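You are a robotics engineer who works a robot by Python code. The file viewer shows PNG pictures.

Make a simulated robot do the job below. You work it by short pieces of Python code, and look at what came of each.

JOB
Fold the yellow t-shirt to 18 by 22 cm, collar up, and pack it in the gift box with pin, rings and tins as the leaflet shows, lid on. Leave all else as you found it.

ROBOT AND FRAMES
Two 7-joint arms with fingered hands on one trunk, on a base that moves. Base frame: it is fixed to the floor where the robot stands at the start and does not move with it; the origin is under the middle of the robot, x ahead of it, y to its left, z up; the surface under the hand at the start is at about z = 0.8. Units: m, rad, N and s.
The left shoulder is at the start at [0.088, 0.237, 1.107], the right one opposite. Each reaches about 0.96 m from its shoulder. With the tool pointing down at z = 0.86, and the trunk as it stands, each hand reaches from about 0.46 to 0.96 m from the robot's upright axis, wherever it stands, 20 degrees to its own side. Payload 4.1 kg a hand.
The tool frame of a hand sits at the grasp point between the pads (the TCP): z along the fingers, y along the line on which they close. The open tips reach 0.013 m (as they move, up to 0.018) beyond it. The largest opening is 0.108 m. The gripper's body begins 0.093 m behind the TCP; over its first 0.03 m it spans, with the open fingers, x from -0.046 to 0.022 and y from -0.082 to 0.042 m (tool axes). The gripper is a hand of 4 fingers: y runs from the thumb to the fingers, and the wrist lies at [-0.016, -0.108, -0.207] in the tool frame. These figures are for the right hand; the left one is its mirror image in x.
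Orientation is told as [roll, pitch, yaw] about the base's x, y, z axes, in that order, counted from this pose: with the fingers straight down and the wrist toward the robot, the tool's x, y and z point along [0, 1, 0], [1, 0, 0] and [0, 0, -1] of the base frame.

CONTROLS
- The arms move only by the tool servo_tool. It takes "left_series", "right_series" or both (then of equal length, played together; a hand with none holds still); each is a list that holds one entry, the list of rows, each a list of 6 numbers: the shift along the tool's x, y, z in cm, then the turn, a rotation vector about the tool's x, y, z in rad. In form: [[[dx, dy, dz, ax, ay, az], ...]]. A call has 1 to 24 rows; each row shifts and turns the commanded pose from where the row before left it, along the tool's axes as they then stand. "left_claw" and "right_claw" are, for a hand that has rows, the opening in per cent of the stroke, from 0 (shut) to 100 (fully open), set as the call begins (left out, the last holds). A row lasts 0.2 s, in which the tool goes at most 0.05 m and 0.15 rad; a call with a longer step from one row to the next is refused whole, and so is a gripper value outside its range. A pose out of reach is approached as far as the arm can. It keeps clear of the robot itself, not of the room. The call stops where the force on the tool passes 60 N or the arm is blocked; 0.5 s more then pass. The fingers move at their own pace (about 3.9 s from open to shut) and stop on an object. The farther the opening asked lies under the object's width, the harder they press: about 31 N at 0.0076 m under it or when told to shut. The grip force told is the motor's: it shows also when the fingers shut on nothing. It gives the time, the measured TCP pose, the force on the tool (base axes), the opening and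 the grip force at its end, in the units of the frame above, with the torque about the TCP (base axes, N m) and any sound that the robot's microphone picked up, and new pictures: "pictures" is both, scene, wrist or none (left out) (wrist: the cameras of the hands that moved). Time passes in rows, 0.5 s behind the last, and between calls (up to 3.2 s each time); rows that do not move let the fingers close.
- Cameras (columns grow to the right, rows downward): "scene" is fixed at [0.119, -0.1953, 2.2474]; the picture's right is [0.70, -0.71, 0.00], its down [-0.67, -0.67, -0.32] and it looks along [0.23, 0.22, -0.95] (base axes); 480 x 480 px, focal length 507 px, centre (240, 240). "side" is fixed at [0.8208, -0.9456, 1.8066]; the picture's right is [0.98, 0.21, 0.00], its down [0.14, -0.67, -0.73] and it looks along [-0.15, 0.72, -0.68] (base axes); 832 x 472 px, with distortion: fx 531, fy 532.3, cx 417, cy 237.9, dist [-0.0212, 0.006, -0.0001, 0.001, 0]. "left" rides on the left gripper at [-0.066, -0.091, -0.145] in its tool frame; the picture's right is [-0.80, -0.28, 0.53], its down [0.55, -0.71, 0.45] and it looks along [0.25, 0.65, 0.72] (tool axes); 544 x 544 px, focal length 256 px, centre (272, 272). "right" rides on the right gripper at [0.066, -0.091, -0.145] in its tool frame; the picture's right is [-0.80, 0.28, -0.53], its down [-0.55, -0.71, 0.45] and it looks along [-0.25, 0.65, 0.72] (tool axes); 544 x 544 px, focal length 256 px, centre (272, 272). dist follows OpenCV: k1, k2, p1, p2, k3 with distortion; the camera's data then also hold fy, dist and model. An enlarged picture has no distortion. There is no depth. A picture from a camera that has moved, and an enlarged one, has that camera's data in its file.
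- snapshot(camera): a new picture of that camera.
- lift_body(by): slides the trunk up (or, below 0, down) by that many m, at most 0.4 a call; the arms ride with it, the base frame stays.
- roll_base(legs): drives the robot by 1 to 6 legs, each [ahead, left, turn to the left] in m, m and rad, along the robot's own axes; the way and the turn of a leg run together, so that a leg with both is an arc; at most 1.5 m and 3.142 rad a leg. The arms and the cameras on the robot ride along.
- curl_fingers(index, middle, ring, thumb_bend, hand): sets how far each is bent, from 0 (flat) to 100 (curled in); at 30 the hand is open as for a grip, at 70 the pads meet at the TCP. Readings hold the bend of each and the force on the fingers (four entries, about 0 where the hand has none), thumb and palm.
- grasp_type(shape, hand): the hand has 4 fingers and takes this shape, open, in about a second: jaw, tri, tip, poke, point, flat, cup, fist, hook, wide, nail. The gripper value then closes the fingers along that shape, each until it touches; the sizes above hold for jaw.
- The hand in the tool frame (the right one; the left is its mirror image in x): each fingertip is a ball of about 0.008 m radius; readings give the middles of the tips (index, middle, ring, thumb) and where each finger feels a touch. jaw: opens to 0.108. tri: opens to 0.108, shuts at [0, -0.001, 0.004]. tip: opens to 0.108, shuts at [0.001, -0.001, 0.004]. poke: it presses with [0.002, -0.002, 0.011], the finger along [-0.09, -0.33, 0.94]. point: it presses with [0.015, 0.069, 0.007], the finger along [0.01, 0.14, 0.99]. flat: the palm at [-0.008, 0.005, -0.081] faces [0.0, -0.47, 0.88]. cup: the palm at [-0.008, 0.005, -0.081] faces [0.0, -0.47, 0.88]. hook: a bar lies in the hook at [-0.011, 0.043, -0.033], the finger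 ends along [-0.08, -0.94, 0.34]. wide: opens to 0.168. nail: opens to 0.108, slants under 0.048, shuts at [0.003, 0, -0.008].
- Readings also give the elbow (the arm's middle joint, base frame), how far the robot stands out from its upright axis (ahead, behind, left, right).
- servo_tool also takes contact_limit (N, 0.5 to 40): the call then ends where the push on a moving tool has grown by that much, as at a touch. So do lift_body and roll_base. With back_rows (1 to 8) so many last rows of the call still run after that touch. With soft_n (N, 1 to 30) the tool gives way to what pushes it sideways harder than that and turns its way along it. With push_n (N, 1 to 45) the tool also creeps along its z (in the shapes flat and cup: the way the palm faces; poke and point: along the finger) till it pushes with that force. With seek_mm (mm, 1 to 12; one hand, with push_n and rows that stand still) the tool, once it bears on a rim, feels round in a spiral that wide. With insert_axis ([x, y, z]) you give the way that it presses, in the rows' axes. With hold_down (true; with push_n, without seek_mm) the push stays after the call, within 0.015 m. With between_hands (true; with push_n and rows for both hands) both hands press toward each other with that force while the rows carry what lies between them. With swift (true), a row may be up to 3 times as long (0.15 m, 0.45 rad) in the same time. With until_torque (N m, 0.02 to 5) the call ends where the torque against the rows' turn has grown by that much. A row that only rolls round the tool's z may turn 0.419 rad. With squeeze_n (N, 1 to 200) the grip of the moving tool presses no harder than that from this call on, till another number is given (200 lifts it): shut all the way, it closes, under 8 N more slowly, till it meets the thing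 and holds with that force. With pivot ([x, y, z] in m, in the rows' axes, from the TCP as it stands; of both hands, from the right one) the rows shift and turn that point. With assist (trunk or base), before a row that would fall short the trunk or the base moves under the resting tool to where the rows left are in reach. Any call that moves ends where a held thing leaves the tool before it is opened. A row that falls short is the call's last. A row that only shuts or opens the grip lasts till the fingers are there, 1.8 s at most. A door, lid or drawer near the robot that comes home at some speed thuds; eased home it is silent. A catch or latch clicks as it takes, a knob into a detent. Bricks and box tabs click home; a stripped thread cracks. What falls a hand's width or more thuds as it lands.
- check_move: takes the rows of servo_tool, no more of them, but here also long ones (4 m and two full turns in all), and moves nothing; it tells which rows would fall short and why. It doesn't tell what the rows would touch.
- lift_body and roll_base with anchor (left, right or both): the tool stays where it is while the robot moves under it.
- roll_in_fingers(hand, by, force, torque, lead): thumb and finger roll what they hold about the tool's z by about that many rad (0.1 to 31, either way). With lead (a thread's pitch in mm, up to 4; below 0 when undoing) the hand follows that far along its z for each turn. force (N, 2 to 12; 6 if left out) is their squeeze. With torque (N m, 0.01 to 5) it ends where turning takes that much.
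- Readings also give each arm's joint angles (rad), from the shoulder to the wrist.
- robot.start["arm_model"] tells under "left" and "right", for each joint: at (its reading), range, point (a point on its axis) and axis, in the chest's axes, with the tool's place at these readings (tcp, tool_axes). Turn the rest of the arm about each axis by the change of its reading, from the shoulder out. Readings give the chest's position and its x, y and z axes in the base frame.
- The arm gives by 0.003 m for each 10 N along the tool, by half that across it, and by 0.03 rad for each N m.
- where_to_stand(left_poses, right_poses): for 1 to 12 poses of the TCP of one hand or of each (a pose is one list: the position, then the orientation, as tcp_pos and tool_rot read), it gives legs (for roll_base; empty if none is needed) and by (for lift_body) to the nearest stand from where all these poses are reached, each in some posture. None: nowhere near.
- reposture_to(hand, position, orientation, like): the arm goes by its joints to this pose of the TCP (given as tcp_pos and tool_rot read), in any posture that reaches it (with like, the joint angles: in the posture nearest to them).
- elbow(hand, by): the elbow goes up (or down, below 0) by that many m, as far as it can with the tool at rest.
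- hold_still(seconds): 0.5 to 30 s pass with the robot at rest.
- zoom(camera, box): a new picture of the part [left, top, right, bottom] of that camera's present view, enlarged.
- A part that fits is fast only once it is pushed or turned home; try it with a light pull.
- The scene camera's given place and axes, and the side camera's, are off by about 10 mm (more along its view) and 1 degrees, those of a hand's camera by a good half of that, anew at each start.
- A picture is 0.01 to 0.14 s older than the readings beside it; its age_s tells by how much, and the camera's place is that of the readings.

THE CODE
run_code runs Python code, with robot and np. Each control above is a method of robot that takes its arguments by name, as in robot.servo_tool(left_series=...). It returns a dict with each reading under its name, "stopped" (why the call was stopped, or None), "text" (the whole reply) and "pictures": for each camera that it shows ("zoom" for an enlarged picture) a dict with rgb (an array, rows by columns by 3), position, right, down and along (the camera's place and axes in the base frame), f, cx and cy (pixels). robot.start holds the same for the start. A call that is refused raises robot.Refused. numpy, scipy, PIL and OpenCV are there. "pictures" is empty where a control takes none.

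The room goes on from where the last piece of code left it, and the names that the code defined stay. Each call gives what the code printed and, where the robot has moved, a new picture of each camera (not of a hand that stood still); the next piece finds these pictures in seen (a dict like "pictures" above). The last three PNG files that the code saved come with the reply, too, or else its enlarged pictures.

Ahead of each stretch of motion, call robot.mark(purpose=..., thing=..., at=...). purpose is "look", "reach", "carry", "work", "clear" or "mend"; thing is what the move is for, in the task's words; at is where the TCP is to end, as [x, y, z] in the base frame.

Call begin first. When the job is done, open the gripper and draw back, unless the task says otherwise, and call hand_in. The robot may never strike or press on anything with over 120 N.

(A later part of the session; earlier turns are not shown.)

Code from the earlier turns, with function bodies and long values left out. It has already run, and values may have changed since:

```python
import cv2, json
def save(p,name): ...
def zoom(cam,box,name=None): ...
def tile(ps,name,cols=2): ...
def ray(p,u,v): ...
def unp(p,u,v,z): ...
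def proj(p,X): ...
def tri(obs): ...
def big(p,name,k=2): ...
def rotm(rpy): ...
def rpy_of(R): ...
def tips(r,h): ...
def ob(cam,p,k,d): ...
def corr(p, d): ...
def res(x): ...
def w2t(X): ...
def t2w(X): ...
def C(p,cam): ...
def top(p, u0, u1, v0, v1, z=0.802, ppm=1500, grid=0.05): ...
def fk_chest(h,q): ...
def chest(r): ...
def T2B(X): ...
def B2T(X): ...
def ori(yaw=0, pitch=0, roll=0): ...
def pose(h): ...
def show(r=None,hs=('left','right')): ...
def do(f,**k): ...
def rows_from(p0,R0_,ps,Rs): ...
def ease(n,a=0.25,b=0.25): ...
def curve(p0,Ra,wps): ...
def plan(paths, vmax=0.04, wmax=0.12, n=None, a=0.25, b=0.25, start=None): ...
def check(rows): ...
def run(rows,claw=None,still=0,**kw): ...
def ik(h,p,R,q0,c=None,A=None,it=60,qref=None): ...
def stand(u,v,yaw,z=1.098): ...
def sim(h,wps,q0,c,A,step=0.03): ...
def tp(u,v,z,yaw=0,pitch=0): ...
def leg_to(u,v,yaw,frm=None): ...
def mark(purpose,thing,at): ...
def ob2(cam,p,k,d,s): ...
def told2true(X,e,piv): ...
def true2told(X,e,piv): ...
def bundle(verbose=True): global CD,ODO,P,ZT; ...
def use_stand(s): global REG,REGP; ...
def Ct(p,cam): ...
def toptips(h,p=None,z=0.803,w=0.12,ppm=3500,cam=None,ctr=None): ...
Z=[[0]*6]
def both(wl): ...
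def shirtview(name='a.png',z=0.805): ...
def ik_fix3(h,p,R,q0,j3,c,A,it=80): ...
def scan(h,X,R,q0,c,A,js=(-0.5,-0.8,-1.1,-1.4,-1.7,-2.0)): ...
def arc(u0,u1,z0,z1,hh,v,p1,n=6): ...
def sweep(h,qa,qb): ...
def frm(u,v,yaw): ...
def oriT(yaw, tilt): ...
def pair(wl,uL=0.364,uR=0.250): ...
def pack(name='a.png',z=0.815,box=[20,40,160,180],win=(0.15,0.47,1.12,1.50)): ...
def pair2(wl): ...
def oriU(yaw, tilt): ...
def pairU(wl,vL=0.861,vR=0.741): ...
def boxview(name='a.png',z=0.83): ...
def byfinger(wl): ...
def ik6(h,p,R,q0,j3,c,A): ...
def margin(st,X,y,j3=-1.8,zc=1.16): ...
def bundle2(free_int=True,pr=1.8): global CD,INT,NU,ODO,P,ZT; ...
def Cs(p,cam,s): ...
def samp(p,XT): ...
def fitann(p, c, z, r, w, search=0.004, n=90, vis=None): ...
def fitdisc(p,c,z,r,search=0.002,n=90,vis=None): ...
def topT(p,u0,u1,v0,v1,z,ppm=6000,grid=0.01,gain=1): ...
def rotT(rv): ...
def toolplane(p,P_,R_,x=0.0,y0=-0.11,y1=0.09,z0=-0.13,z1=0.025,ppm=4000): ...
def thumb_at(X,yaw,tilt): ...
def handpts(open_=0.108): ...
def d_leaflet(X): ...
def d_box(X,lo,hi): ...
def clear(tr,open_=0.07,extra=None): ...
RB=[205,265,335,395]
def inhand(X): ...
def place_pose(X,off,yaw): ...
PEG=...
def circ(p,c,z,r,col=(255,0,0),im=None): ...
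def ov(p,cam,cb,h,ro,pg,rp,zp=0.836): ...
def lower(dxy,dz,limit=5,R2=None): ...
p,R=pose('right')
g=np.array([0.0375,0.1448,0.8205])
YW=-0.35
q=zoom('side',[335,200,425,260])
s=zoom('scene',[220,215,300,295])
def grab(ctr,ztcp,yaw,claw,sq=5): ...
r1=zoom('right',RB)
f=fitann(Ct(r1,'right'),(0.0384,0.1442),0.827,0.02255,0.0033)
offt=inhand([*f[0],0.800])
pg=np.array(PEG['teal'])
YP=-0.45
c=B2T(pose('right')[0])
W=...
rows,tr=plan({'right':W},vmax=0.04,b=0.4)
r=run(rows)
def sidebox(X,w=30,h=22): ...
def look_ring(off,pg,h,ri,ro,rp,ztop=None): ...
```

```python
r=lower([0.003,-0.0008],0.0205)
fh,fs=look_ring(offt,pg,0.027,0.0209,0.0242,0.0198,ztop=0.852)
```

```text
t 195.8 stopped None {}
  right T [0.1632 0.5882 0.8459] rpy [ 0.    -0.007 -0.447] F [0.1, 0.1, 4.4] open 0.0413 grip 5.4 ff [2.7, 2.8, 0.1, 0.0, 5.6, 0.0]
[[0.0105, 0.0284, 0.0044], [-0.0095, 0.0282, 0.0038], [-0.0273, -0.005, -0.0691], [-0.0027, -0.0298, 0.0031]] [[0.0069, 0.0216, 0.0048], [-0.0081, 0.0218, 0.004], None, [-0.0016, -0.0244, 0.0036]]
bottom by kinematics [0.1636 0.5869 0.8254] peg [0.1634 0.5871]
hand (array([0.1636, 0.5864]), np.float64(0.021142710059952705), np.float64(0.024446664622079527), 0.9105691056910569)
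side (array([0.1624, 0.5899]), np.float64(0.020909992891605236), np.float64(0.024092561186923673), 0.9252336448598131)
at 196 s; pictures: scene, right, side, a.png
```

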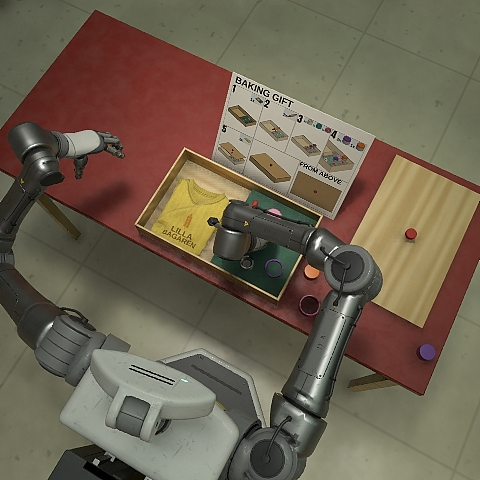

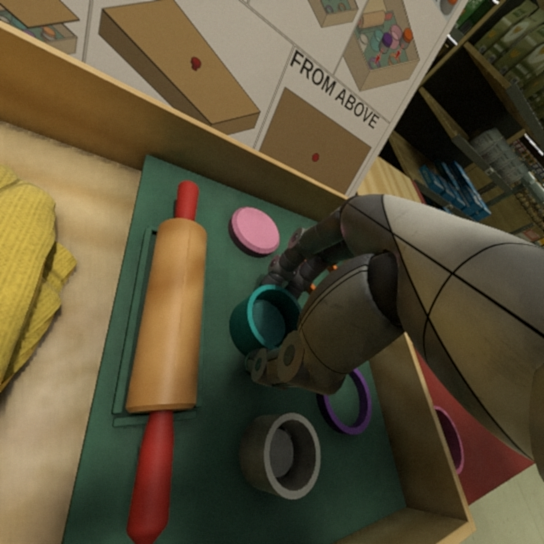

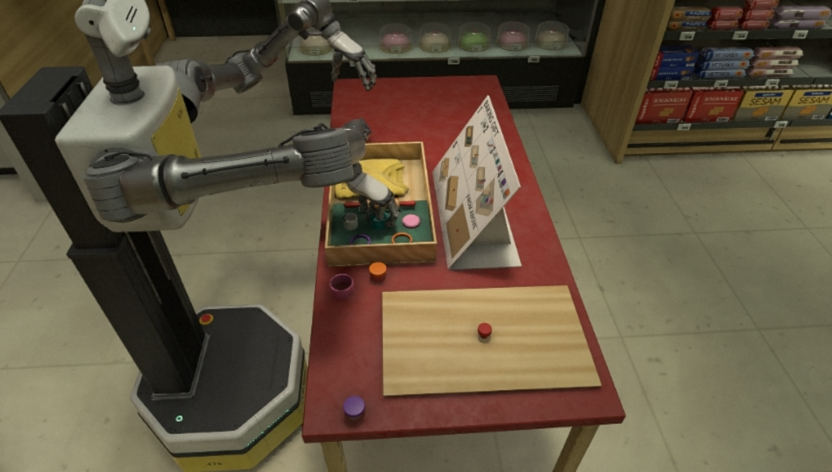

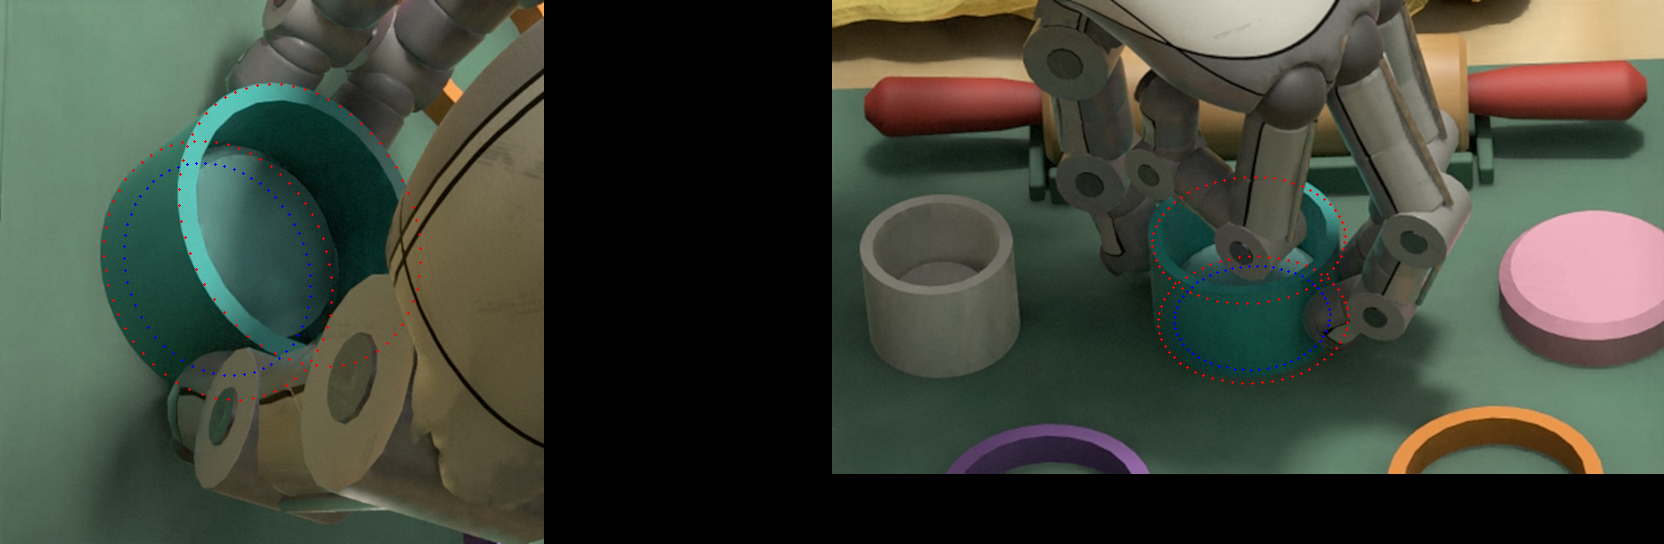

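```python
r=run({'right':[[0,0,0.1,0,0,0],[0,0,0.1,0,0,0]]},contact_limit=6); show(hs=('right',))
fh,fs=look_ring(offt,pg,0.027,0.0209,0.0242,0.0198,ztop=0.852)
p,R=pose('right'); c=B2T(p)
mark('clear','teal ring',T2B(c+[0,0,0.05]))
r=run({'right':Z},claw=52)
g=np.array([0.0669,0.3775,0.8205]); YW=-0.55
W=[(T2B(c+[0,0,0.028]),R),(T2B(c+[-0.015,-0.04,0.062]),ori(-0.47)),(T2B([0.10,0.44,0.912]),ori(-0.52)),(T2B([0.07,0.385,0.885]),ori(YW)),(T2B(g+[0,0,0.03]),ori(YW))]
rows,tr=plan({'right':W},vmax=0.035,b=0.35); check(rows); clear(tr['right'],0.075)
mark('reach','pink ring',T2B(g))
r=run(rows,claw=70); show(hs=('right',)); print(r['right_fingertips'],r['right_joint angles'])
r1=zoom('right',[170,280,330,440]); q=zoom('side',[335,200,425,260]); s=zoom('scene',[220,215,300,295])
print(fitann(Ct(r1,'right'),(0.0669,0.377),0.8274,0.02745,0.0033))
print('teal',fitann(Ct(q,'side'),PEG['teal'],0.852,0.0225,0.0033),fitann(Ct(s,'scene'),PEG['teal'],0.852,0.0225,0.0033))
tile([r1,q,s],'a.png',2)
```

```text
t 196.7 stopped None {}
  right T [0.1637 0.5882 0.845 ] rpy [ 0.    -0.007 -0.447] F [-1.6, 0.7, 8.3] open 0.0426 grip 4.9 ff [2.5, 2.6, 0.1, 0.1, 6.2, 0.0]
bottom by kinematics [0.1641 0.5869 0.8245] peg [0.1634 0.5871]
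hand (array([0.1636, 0.5864]), np.float64(0.021155774989801642), np.float64(0.02446649523739729), 0.9152542372881356)
side (array([0.1625, 0.5899]), np.float64(0.020912824692180164), np.float64(0.024097624219318044), 0.8888888888888888)
['every row is in reach', 'right fingertips at the last pose, as now bent (base frame): [[0.477, -0.166, 0.842], [0.472, -0.183, 0.842], [0.424, -0.187, 0.908], [0.405, -0.155, 0.844]]']
leaflet [0.127 0.141 0.163 0.178 0.194 0.21  0.225 0.229 0.223 0.218]
walls   [0.07  0.078 0.055 0.031 0.028 0.03  0.036 0.044 0.045 0.045]
t 201.5 stopped None {}
  right T [0.0666 0.376  0.8473] rpy [-0.002  0.004 -0.55 ] F [0.5, 0.2, 1.5] open 0.0757 grip 0.1 ff [0.0, 0.1, 0.0, 0.1, 0.0, 0.0]
[[0.0088, 0.0448, 0.0047], [-0.0092, 0.0454, 0.0057], [-0.0278, -0.0078, -0.0596], [-0.0053, -0.0454, 0.0026]] [1.641, 0.845, -1.834, 2.238, -2.192, 1.51, -0.74]
(array([0.0672, 0.377 ]), np.float64(0.025886945330434497), np.float64(0.02918656971492248), 0.9815950920245399)
teal (array([0.1636, 0.5901]), np.float64(0.020852133422220972), np.float64(0.02412037993219641), 1.0) (array([0.1642, 0.5879]), np.float64(0.020875044147519572), np.float64(0.024100991839255088), 1.0)
at 202 s; pictures: scene, right, side, a.png
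```

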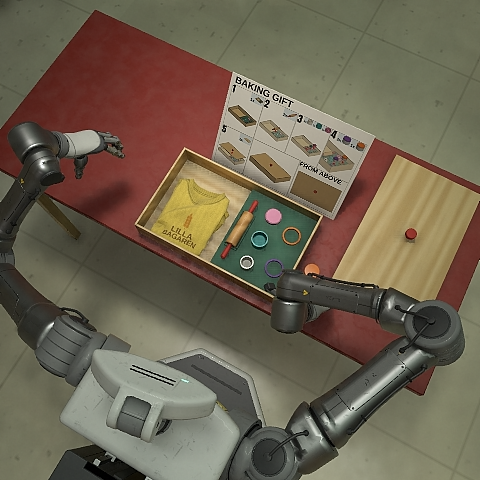

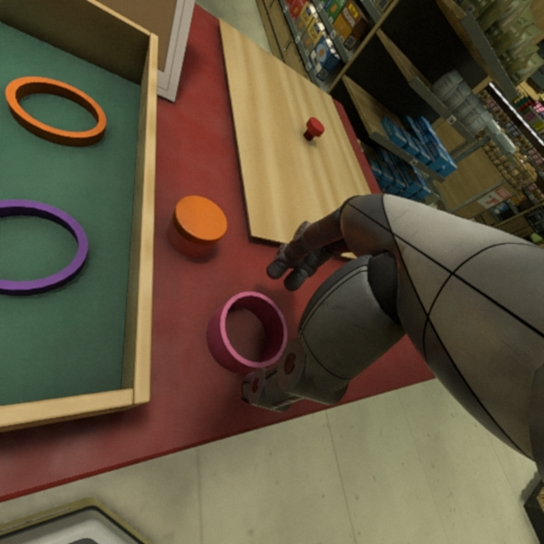

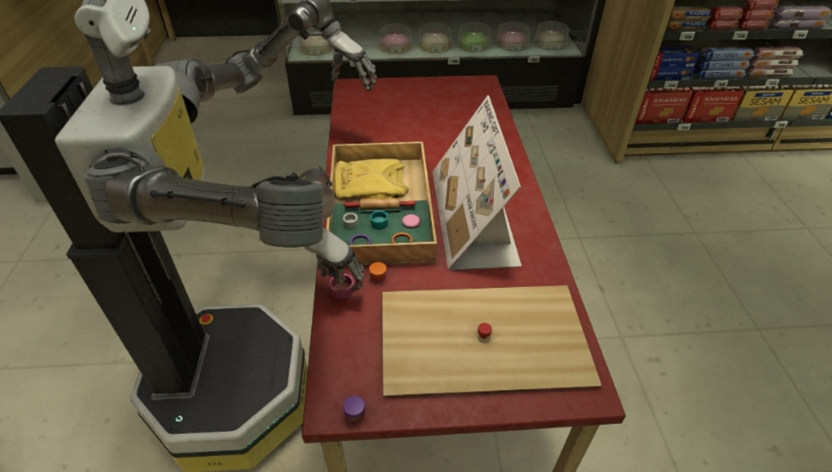

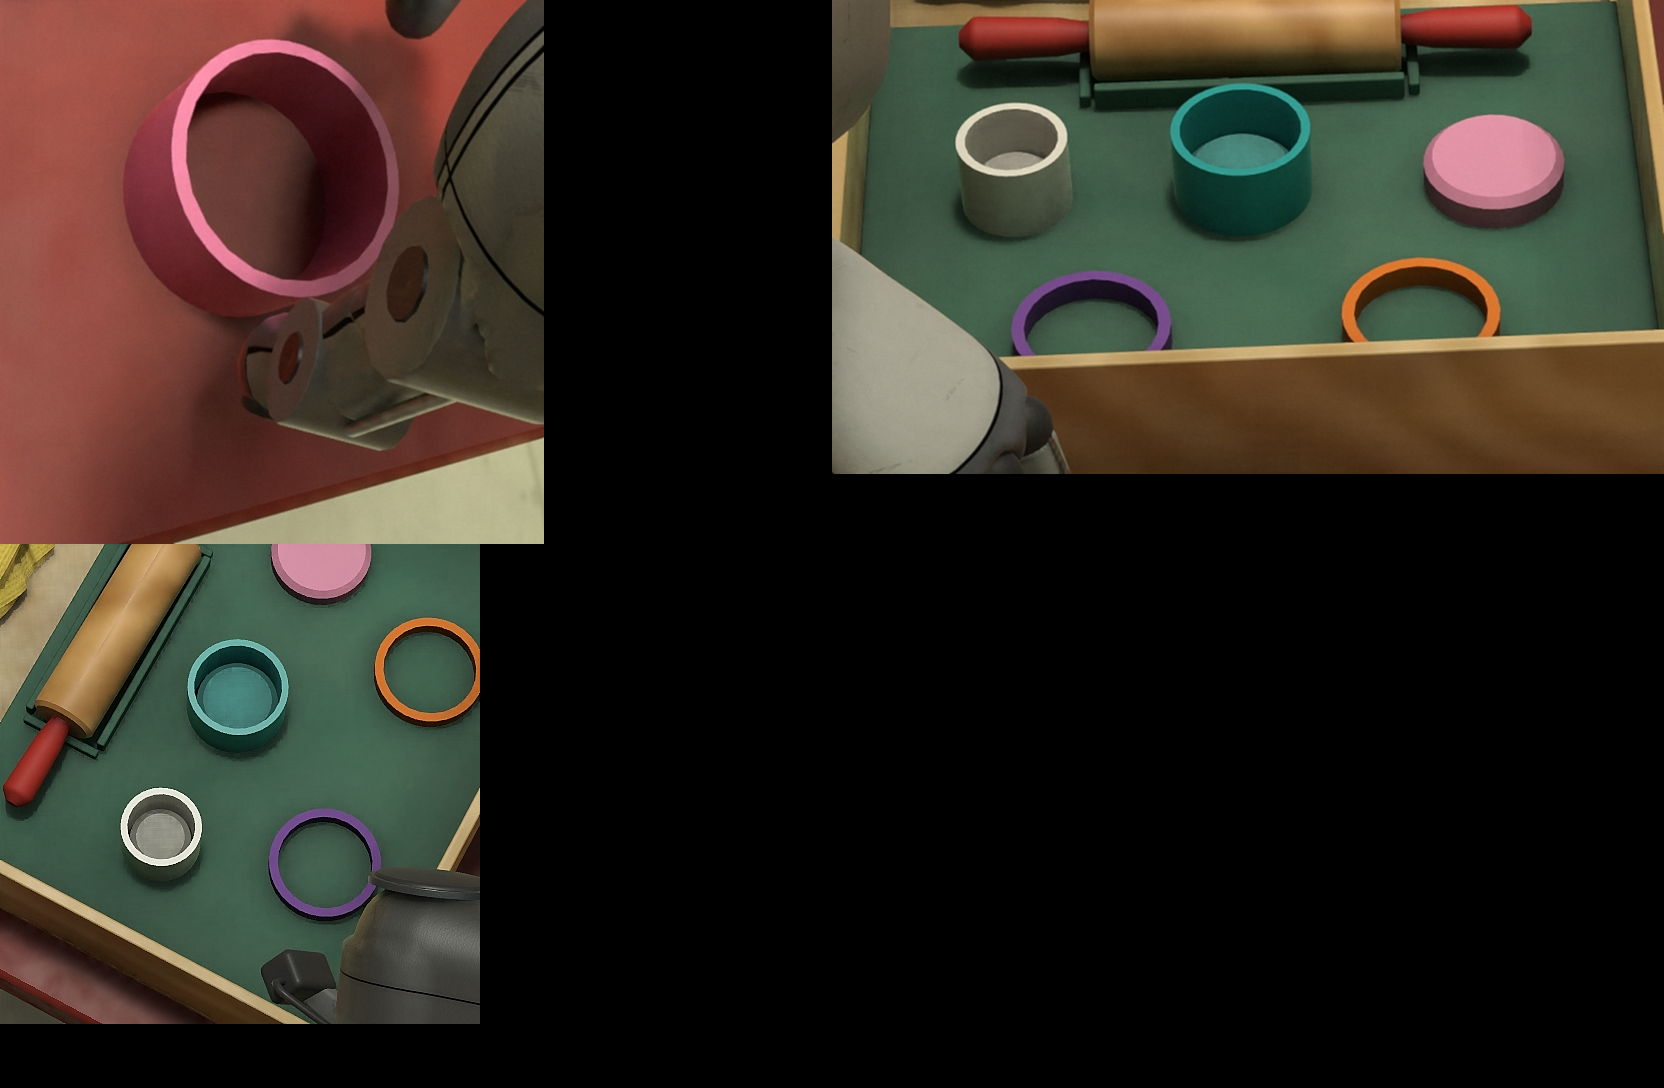

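```python
r=grab((0.0670,0.377),0.8208,YW,63)
r1=zoom('right',RB)
f=fitann(Ct(r1,'right'),(0.067,0.377),0.828,0.0275,0.0033); print(f)
offp=inhand([*f[0],0.800]); print(offp)
pg=np.array(PEG['pink']); YP=-1.3
c=B2T(pose('right')[0])
W=[(T2B(c+[0,0,0.03]),ori(YW)),(T2B([0.085,0.392,0.905]),ori(YW-0.08)),(T2B([0.17,0.49,0.925]),ori(-0.98)),place_pose([pg[0]-0.012,pg[1]-0.012,0.888],offp,YP+0.04),place_pose([*pg,0.846],offp,YP)]
rows,tr=plan({'right':W},vmax=0.036,b=0.4); check(rows); clear(tr['right'],0.055,extra=[[0.03*np.cos(a),0.03*np.sin(a),0.02,0.002] for a in np.arange(12)*np.pi/6])
rows2,tr2=plan({'right':[place_pose([*pg,0.825],offp,YP)]},n=2,start={'right':W[-1]}); clear(tr2['right'],0.068)
save(ov(r1,'right',np.array([*f[0],0.8]),0.028,0.0291,pg,0.025),'a.png')
```

```text
t 204.1 stopped None {}
  right T [0.0675 0.3781 0.8216] rpy [ 0.002  0.    -0.55 ] F [-0.1, 0.3, 3.6] open 0.0525 grip 4.7 ff [2.0, 2.4, 0.0, 0.1, 4.8, 0.0]
[[0.0096, 0.0328, 0.0033], [-0.0088, 0.0332, 0.0042], [-0.0266, -0.0075, -0.0649], [-0.0036, -0.0349, 0.0031]] [[0.0069, 0.0275, 0.004], [-0.0076, 0.0269, 0.0036], None, [-0.0028, -0.0289, 0.0034]]
(array([0.0667, 0.3776]), np.float64(0.025858185669522058), np.float64(0.029149422390132438), 0.9568965517241379)
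[-0.0009 -0.0005  0.0216]
['every row is in reach', 'right fingertips at the last pose, as now bent (base frame): [[0.595, 0.061, 0.863], [0.579, 0.052, 0.863], [0.543, 0.078, 0.932], [0.551, 0.114, 0.864]]']
leaflet [0.214 0.225 0.234 0.228 0.209 0.188 0.164 0.139 0.115 0.1   0.087 0.075
 0.068]
walls   [0.04  0.047 0.042 0.033 0.026 0.032 0.033 0.045 0.051 0.036 0.024 0.019
 0.018]
leaflet [0.07  0.065]
walls   [0.013 0.012]
at 204 s; pictures: scene, right, side, a.png
```

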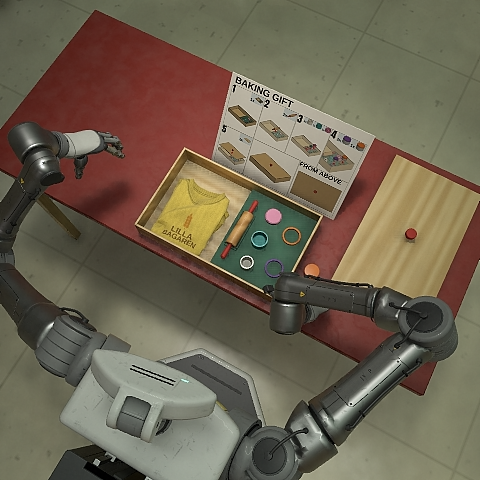

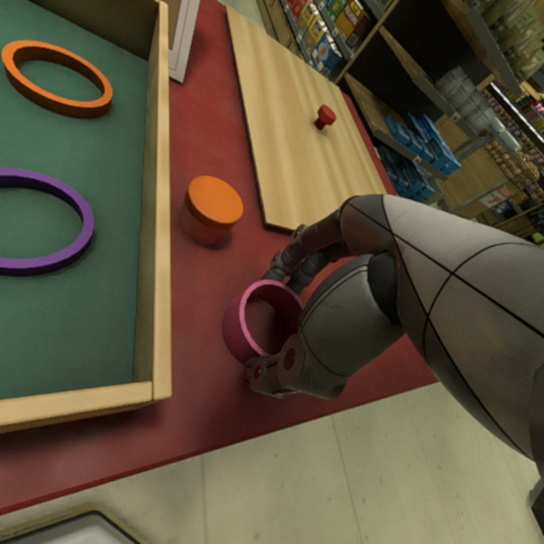

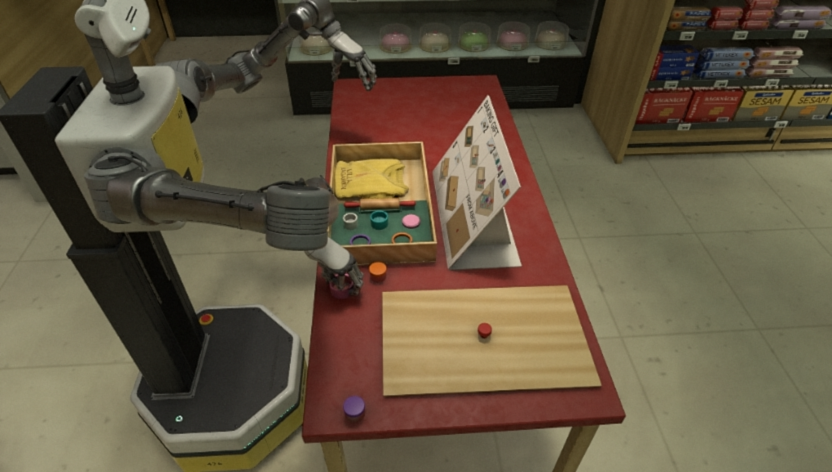

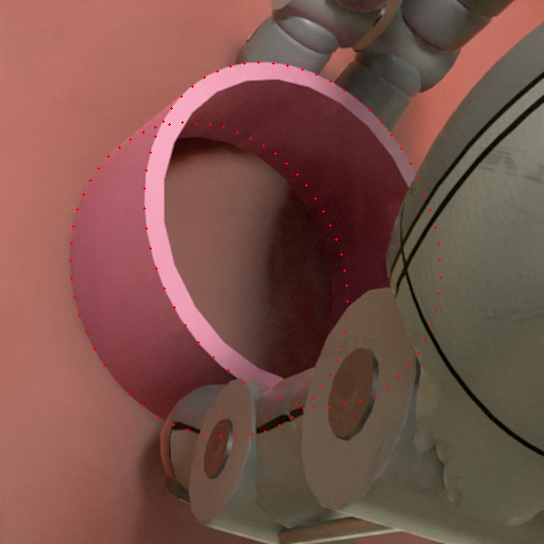

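```python
mark('carry','pink ring',place_pose([*pg,0.826],offp,YP)[0])
r=run(rows); show(hs=('right',)); print(r['right_fingertips'],r.get('right_touch'))
fh,fs=look_ring(offp,pg,0.028,0.02585,0.0291,0.0248)
```

```text
t 207.2 stopped None {}
  right T [0.2518 0.5874 0.8664] rpy [ 0.002 -0.003 -1.298] F [-0.5, 0.0, 2.7] open 0.0518 grip 4.9 ff [2.4, 2.5, 0.0, 0.0, 5.0, 0.0]
[[0.0088, 0.0336, 0.0043], [-0.0088, 0.0332, 0.0042], [-0.0276, -0.0056, -0.0688], [-0.0036, -0.0349, 0.0031]] [[0.0065, 0.0267, 0.0041], [-0.0068, 0.0276, 0.0034], None, [-0.003, -0.0288, 0.0034]]
bottom by kinematics [0.2509 0.5876 0.8448] peg [0.2512 0.5871]
hand (array([0.2507, 0.5883]), np.float64(0.025795456686394158), np.float64(0.029056388215039645), 0.926605504587156)
side (array([0.2512, 0.5879]), np.float64(0.02589583622917775), np.float64(0.029137192479510642), 0.5740740740740741)
at 207 s; pictures: scene, right, side, a.png
```

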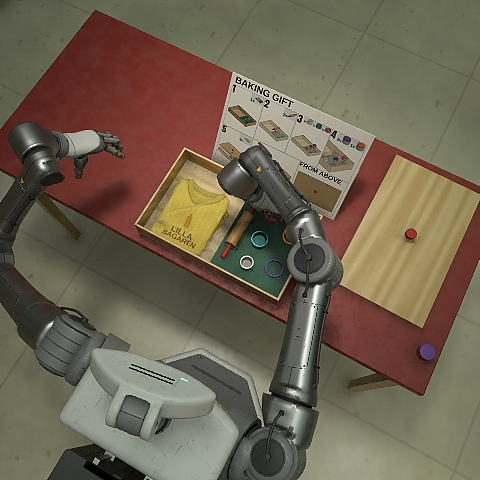

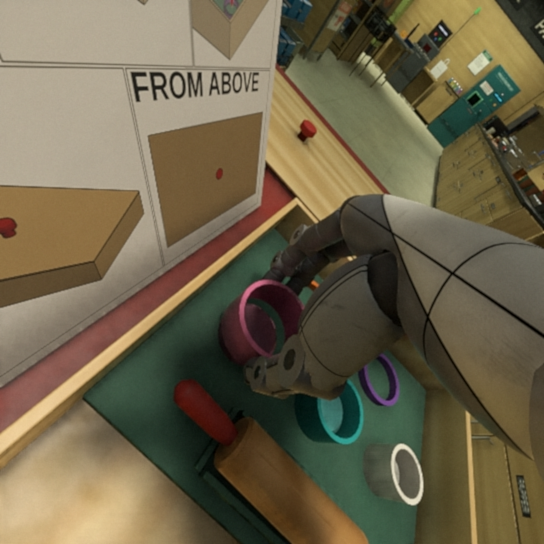

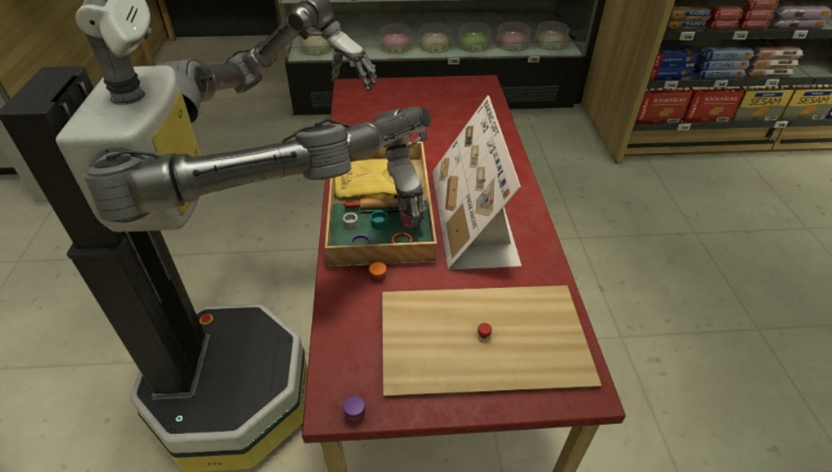

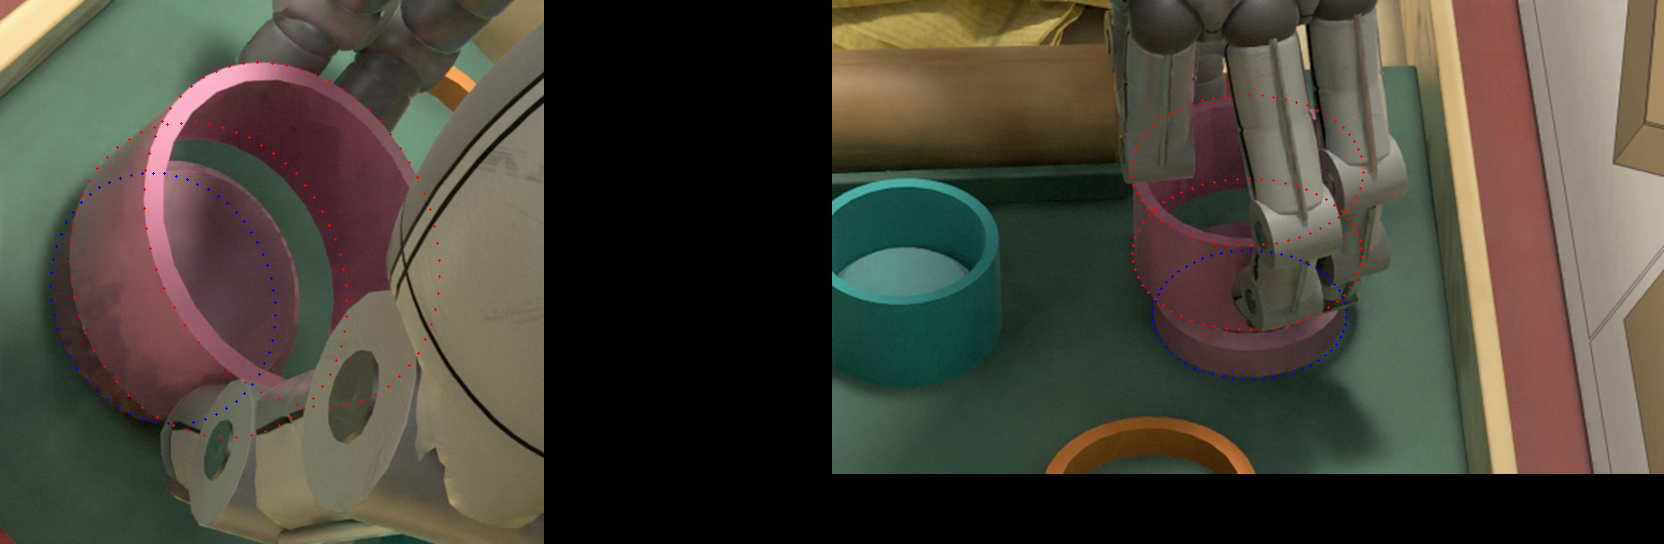

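```python
r=lower([0.0003,-0.0008],0.0205)
fh,fs=look_ring(offp,pg,0.028,0.02585,0.0291,0.0248,ztop=0.854)
```

```text
t 208.9 stopped None {}
  right T [0.2525 0.586  0.8469] rpy [ 0.004 -0.003 -1.298] F [0.6, 0.9, 4.0] open 0.052 grip 4.8 ff [2.4, 2.6, 0.0, 0.1, 5.2, 0.0]
[[0.0088, 0.0336, 0.0043], [-0.0088, 0.0332, 0.0042], [-0.0276, -0.0056, -0.0688], [-0.0036, -0.0349, 0.0031]] [[0.008, 0.0277, 0.0035], [-0.0077, 0.027, 0.0035], None, [-0.0031, -0.0293, 0.0034]]
bottom by kinematics [0.2516 0.5862 0.8253] peg [0.2512 0.5871]
hand (array([0.2516, 0.587 ]), np.float64(0.02573678742252248), np.float64(0.02898100280111545), 0.925)
side (array([0.2518, 0.5862]), np.float64(0.025874177691786494), np.float64(0.02911647102590992), 0.5663716814159292)
at 209 s; pictures: scene, right, side, a.png
```

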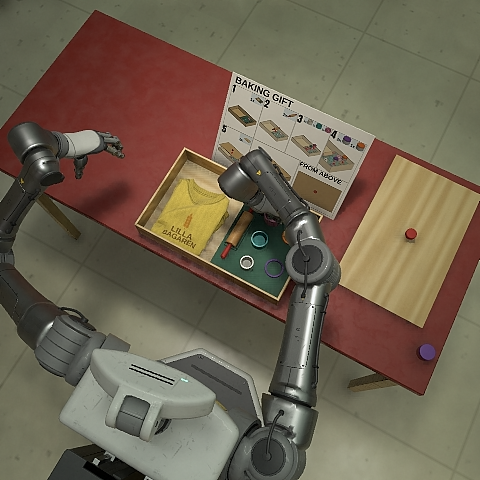

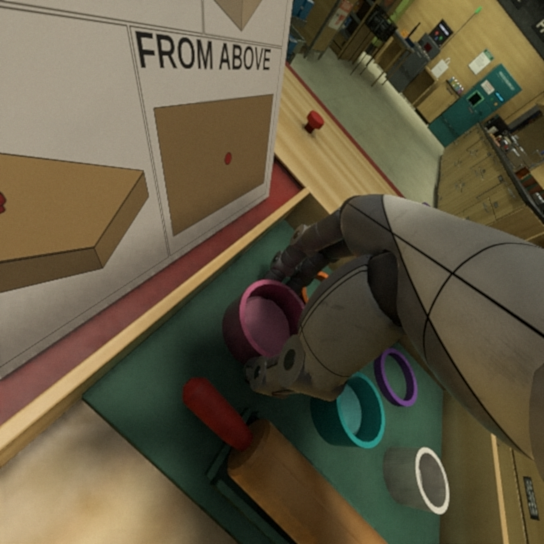

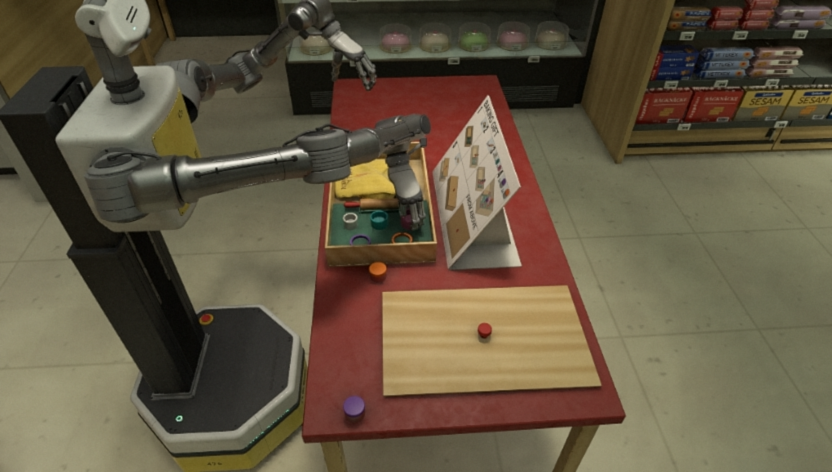

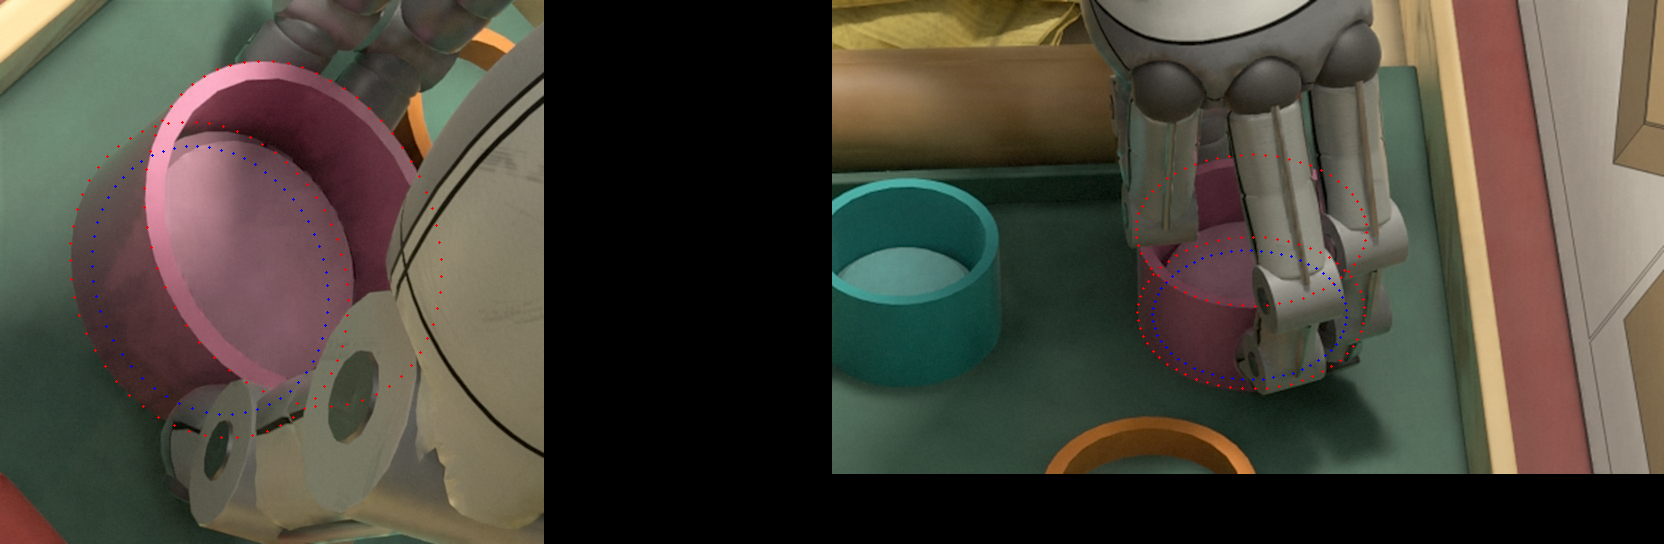

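```python
p,R=pose('right'); c=B2T(p)
mark('clear','pink ring',T2B(c+[0,0,0.05]))
r=run({'right':Z},claw=60)
g=np.array([0.1035,0.042,0.8245]); YW=-0.3
W=[(T2B(c+[0,0,0.028]),R),(T2B(c+[-0.012,-0.035,0.065]),ori(-1.22)),(T2B([0.18,0.35,0.92]),ori(-0.8)),(T2B([0.11,0.08,0.89]),ori(YW-0.04)),(T2B(g+[0,0,0.03]),ori(YW))]
rows,tr=plan({'right':W},vmax=0.044,b=0.3); check(rows); clear(tr['right'],0.065)
mark('reach','purple tin',T2B(g))
r=run(rows,claw=57); show(hs=('right',)); print(r['right_fingertips'],r['right_joint angles'])
r1=zoom('right',[170,280,330,440]); q=zoom('side',[335,200,425,260]); s=zoom('scene',[220,190,310,280])
print(fitdisc(Ct(r1,'right'),(0.1035,0.0415),0.832,0.0215))
print('pink',fitann(Ct(q,'side'),PEG['pink'],0.854,0.0275,0.0033),fitann(Ct(s,'scene'),PEG['pink'],0.854,0.0275,0.0033))
tile([r1,q,s],'a.png',2)
```

```text
['every row is in reach', 'right fingertips at the last pose, as now bent (base frame): [[0.594, -0.472, 0.85], [0.593, -0.491, 0.85], [0.544, -0.506, 0.915], [0.512, -0.481, 0.851]]']
leaflet [0.071 0.08  0.096 0.109 0.118 0.129 0.145 0.17  0.2   0.235 0.272 0.309
 0.345 0.374 0.396 0.41  0.418 0.423]
walls   [0.014 0.018 0.032 0.042 0.033 0.043 0.041 0.071 0.112 0.156 0.202 0.232
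 0.261 0.288 0.31  0.32  0.326 0.329]
t 214.8 stopped None {}
  right T [0.1027 0.0429 0.8543] rpy [ 0.     0.004 -0.3  ] F [-0.4, -0.2, 0.5] open 0.0618 grip 0.0 ff [0.1, 0.0, 0.0, 0.1, 0.0, 0.0]
[[0.01, 0.0393, 0.0042], [-0.0092, 0.0391, 0.0043], [-0.0271, -0.0081, -0.0597], [-0.0041, -0.0386, 0.0027]] [1.532, 1.74, -2.007, 1.929, -2.182, 0.599, -1.927]
(array([0.1035, 0.0419]), np.float64(0.021362170256469602), 0.6888888888888889)
pink (array([0.2517, 0.5862]), np.float64(0.02578907366039432), np.float64(0.02908717541321364), 1.0) (array([0.2517, 0.5861]), np.float64(0.025821056348490128), np.float64(0.02906846580210362), 1.0)
at 215 s; pictures: scene, right, side, a.png
```

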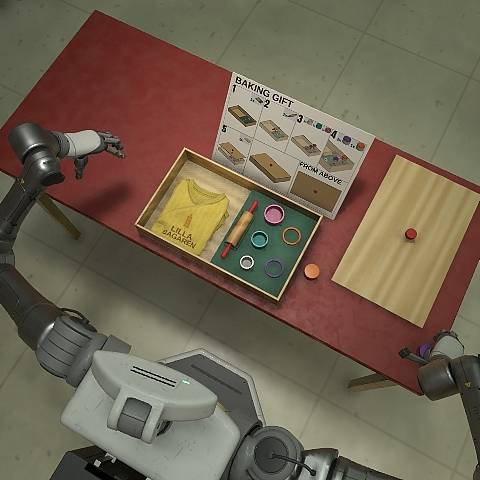

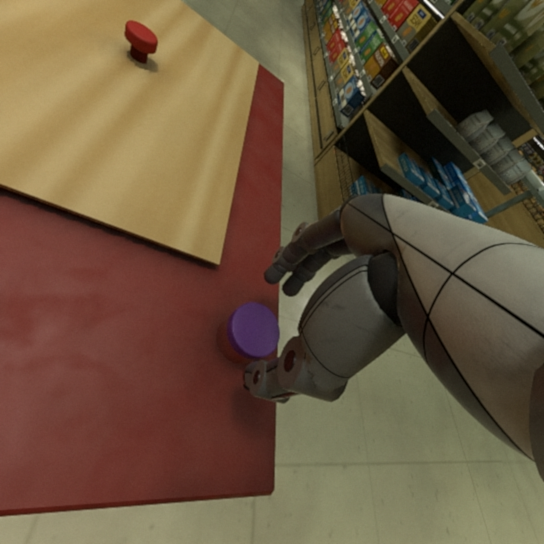

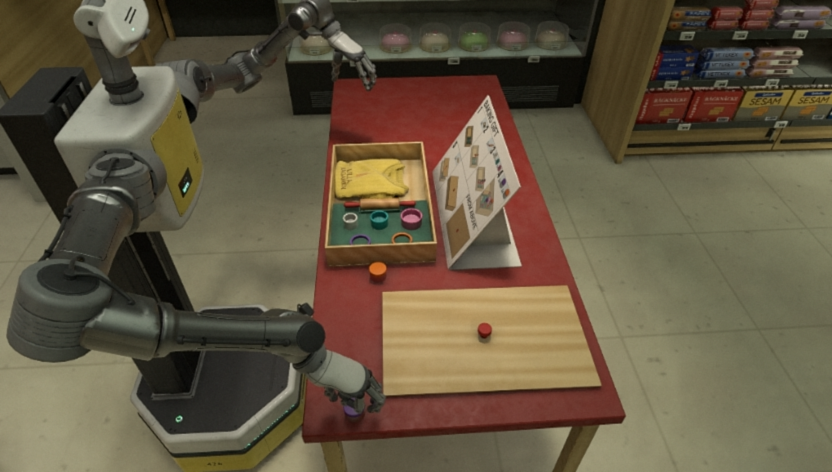

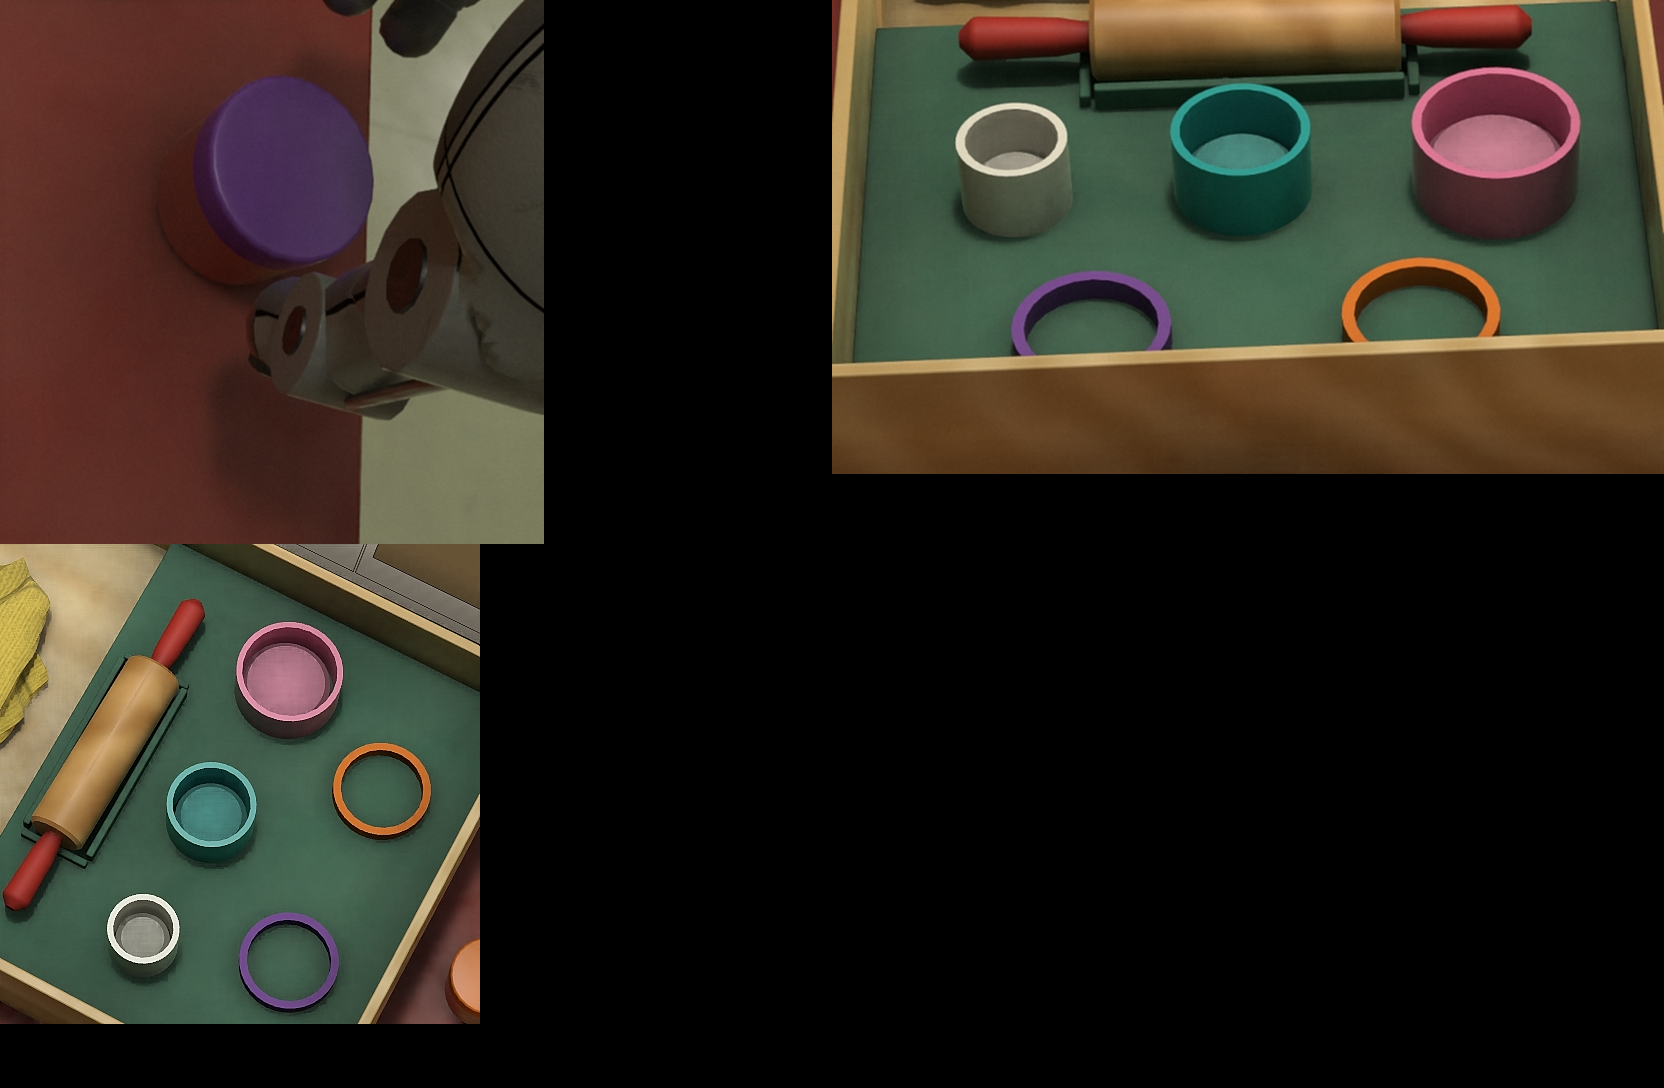

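```python
r=grab((0.1035,0.0418),0.825,YW,50)
r1=zoom('right',RB)
f=fitdisc(Ct(r1,'right'),(0.1035,0.0418),0.832,0.0213); print(f)
offu=inhand([*f[0],0.800]); print(offu)
pg=np.array(PEG['purple']); YP=-0.05
c=B2T(pose('right')[0])
W=[(T2B(c+[0,0,0.025]),ori(YW)),(T2B([0.105,0.13,0.895]),ori(YW+0.03)),(T2B([0.11,0.39,0.93]),ori(-0.12)),place_pose([pg[0],pg[1]-0.012,0.89],offu,YP),place_pose([*pg,0.846],offu,YP)]
rows,tr=plan({'right':W},vmax=0.04,b=0.4); check(rows); clear(tr['right'],0.042,extra=[[0.021*np.cos(a),0.021*np.sin(a),0.024,0.002] for a in np.arange(12)*np.pi/6])
rows2,tr2=plan({'right':[place_pose([*pg,0.825],offu,YP)]},n=2,start={'right':W[-1]}); clear(tr2['right'],0.055)
save(ov(r1,'right',np.array([*f[0],0.8]),0.032,0.0213,pg,0.025),'a.png')
```

```text
t 217.6 stopped None {}
  right T [0.1037 0.0427 0.8251] rpy [ 0.     0.004 -0.3  ] F [0.5, 0.5, 2.3] open 0.0378 grip 4.8 ff [2.6, 2.3, 0.1, 0.0, 4.6, 0.0]
[[0.0091, 0.0249, 0.0036], [-0.0087, 0.0265, 0.0044], [-0.027, -0.0074, -0.0649], [-0.0027, -0.0269, 0.0027]] [[0.0068, 0.0204, 0.0028], [-0.0061, 0.0199, 0.003], None, [-0.0014, -0.0209, 0.0005]]
(array([0.1052, 0.042 ]), np.float64(0.020604215450776182), 0.5555555555555556)
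[-0.0003  0.0017  0.0251]
['every row is in reach', 'right fingertips at the last pose, as now bent (base frame): [[0.474, -0.008, 0.866], [0.478, -0.025, 0.866], [0.447, -0.049, 0.935], [0.425, -0.028, 0.867]]']
leaflet [0.415 0.419 0.409 0.379 0.345 0.314 0.285 0.259 0.238 0.223 0.216 0.214
 0.211 0.208 0.201 0.192 0.187]
walls   [0.322 0.328 0.321 0.293 0.264 0.239 0.204 0.161 0.118 0.077 0.043 0.03
 0.025 0.024 0.021 0.024 0.023]
leaflet [0.178 0.173]
walls   [0.015 0.008]
at 218 s; pictures: scene, right, side, a.png
```

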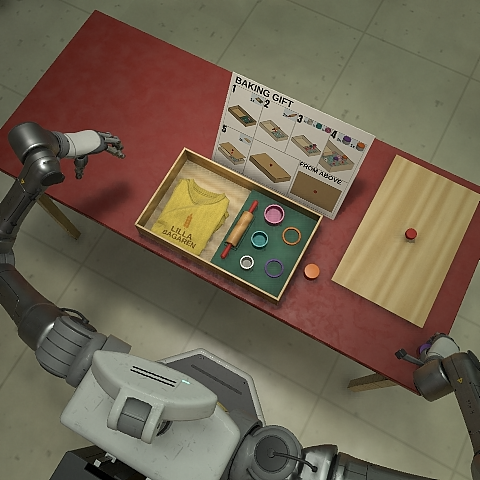

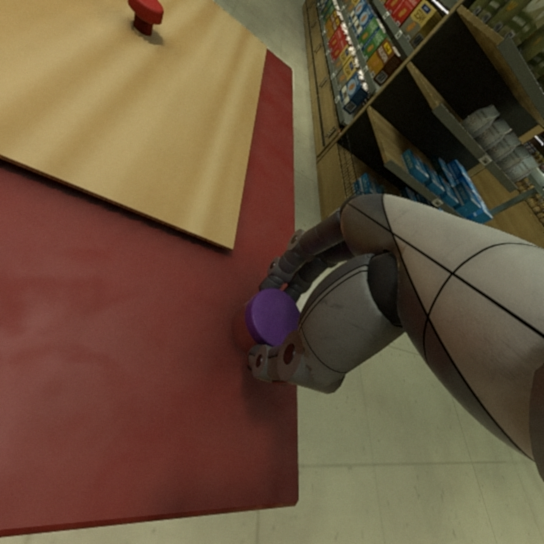

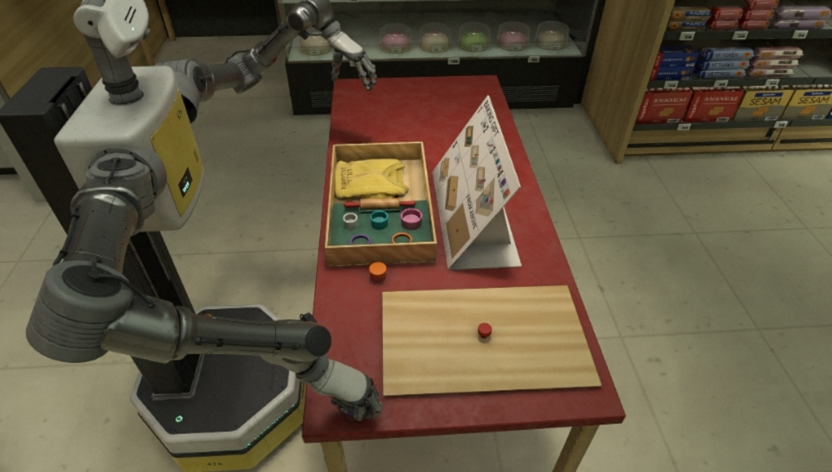

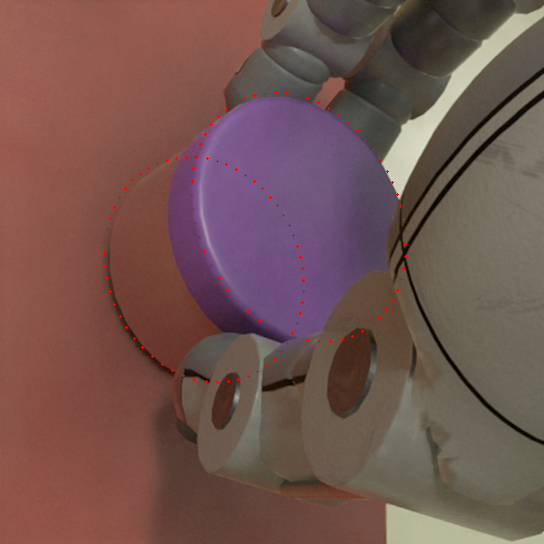

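```python
offu=np.array([-0.0003,0.0006,0.0251])
W=[(T2B(c+[0,0,0.025]),ori(YW)),(T2B([0.105,0.13,0.895]),ori(YW+0.03)),(T2B([0.11,0.39,0.93]),ori(-0.12)),place_pose([pg[0],pg[1]-0.012,0.89],offu,YP),place_pose([*pg,0.845],offu,YP)]
rows,tr=plan({'right':W},vmax=0.04,b=0.4)
mark('carry','purple tin',place_pose([*pg,0.826],offu,YP)[0])
r=run(rows); show(hs=('right',)); print(r['right_fingertips'],r.get('right_touch'))
def look_tin(off,pg,z0=None):
    p,R=pose('right'); cb=B2T(p+R@off); print('bottom by kinematics',cb,'collar',pg)
    r1=zoom('right',RB); q=zoom('side',sidebox([*pg,0.855],24,18))
    out=[]
    for x,c_ in((r1,'right'),(q,'side')):
        P_=Ct(x,c_); im=circ(P_,cb,cb[2],0.0205); circ(P_,cb,cb[2]+0.0235,0.0213,im=im); circ(P_,cb,cb[2]+0.031,0.0213,im=im); circ(P_,pg,0.8355,0.0223,(0,0,255),im); circ(P_,pg,0.8355,0.0268,(0,0,255),im)
        out.append(cv2.resize(im,None,fx=1.3,fy=1.3,interpolation=cv2.INTER_CUBIC))
    print('collar in hand cam',fitann(Ct(r1,'right'),pg,0.8355,0.0246,0.0045,search=0.002))
    tile(out,'a.png',2); return r1,q
r1,q=look_tin(offu,pg)
```

```text
t 222.2 stopped None {}
  right T [0.112  0.5118 0.8691] rpy [ 0.002 -0.005 -0.052] F [-0.2, 0.2, 0.8] open 0.0355 grip 5.5 ff [2.4, 2.2, 0.1, 0.0, 4.7, 0.0]
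[[0.0098, 0.0255, 0.0051], [-0.0087, 0.0265, 0.0044], [-0.0274, -0.006, -0.0688], [-0.0027, -0.0269, 0.0027]] [[0.007, 0.0198, 0.0044], [-0.0079, 0.02, 0.0031], None, [-0.0011, -0.021, 0.0019]]
bottom by kinematics [0.1127 0.5115 0.844 ] collar [0.1121 0.5126]
collar in hand cam (array([0.1124, 0.5136]), np.float64(0.022244623051299095), np.float64(0.026454015747474555), 0.956989247311828)
at 222 s; pictures: scene, right, side
```

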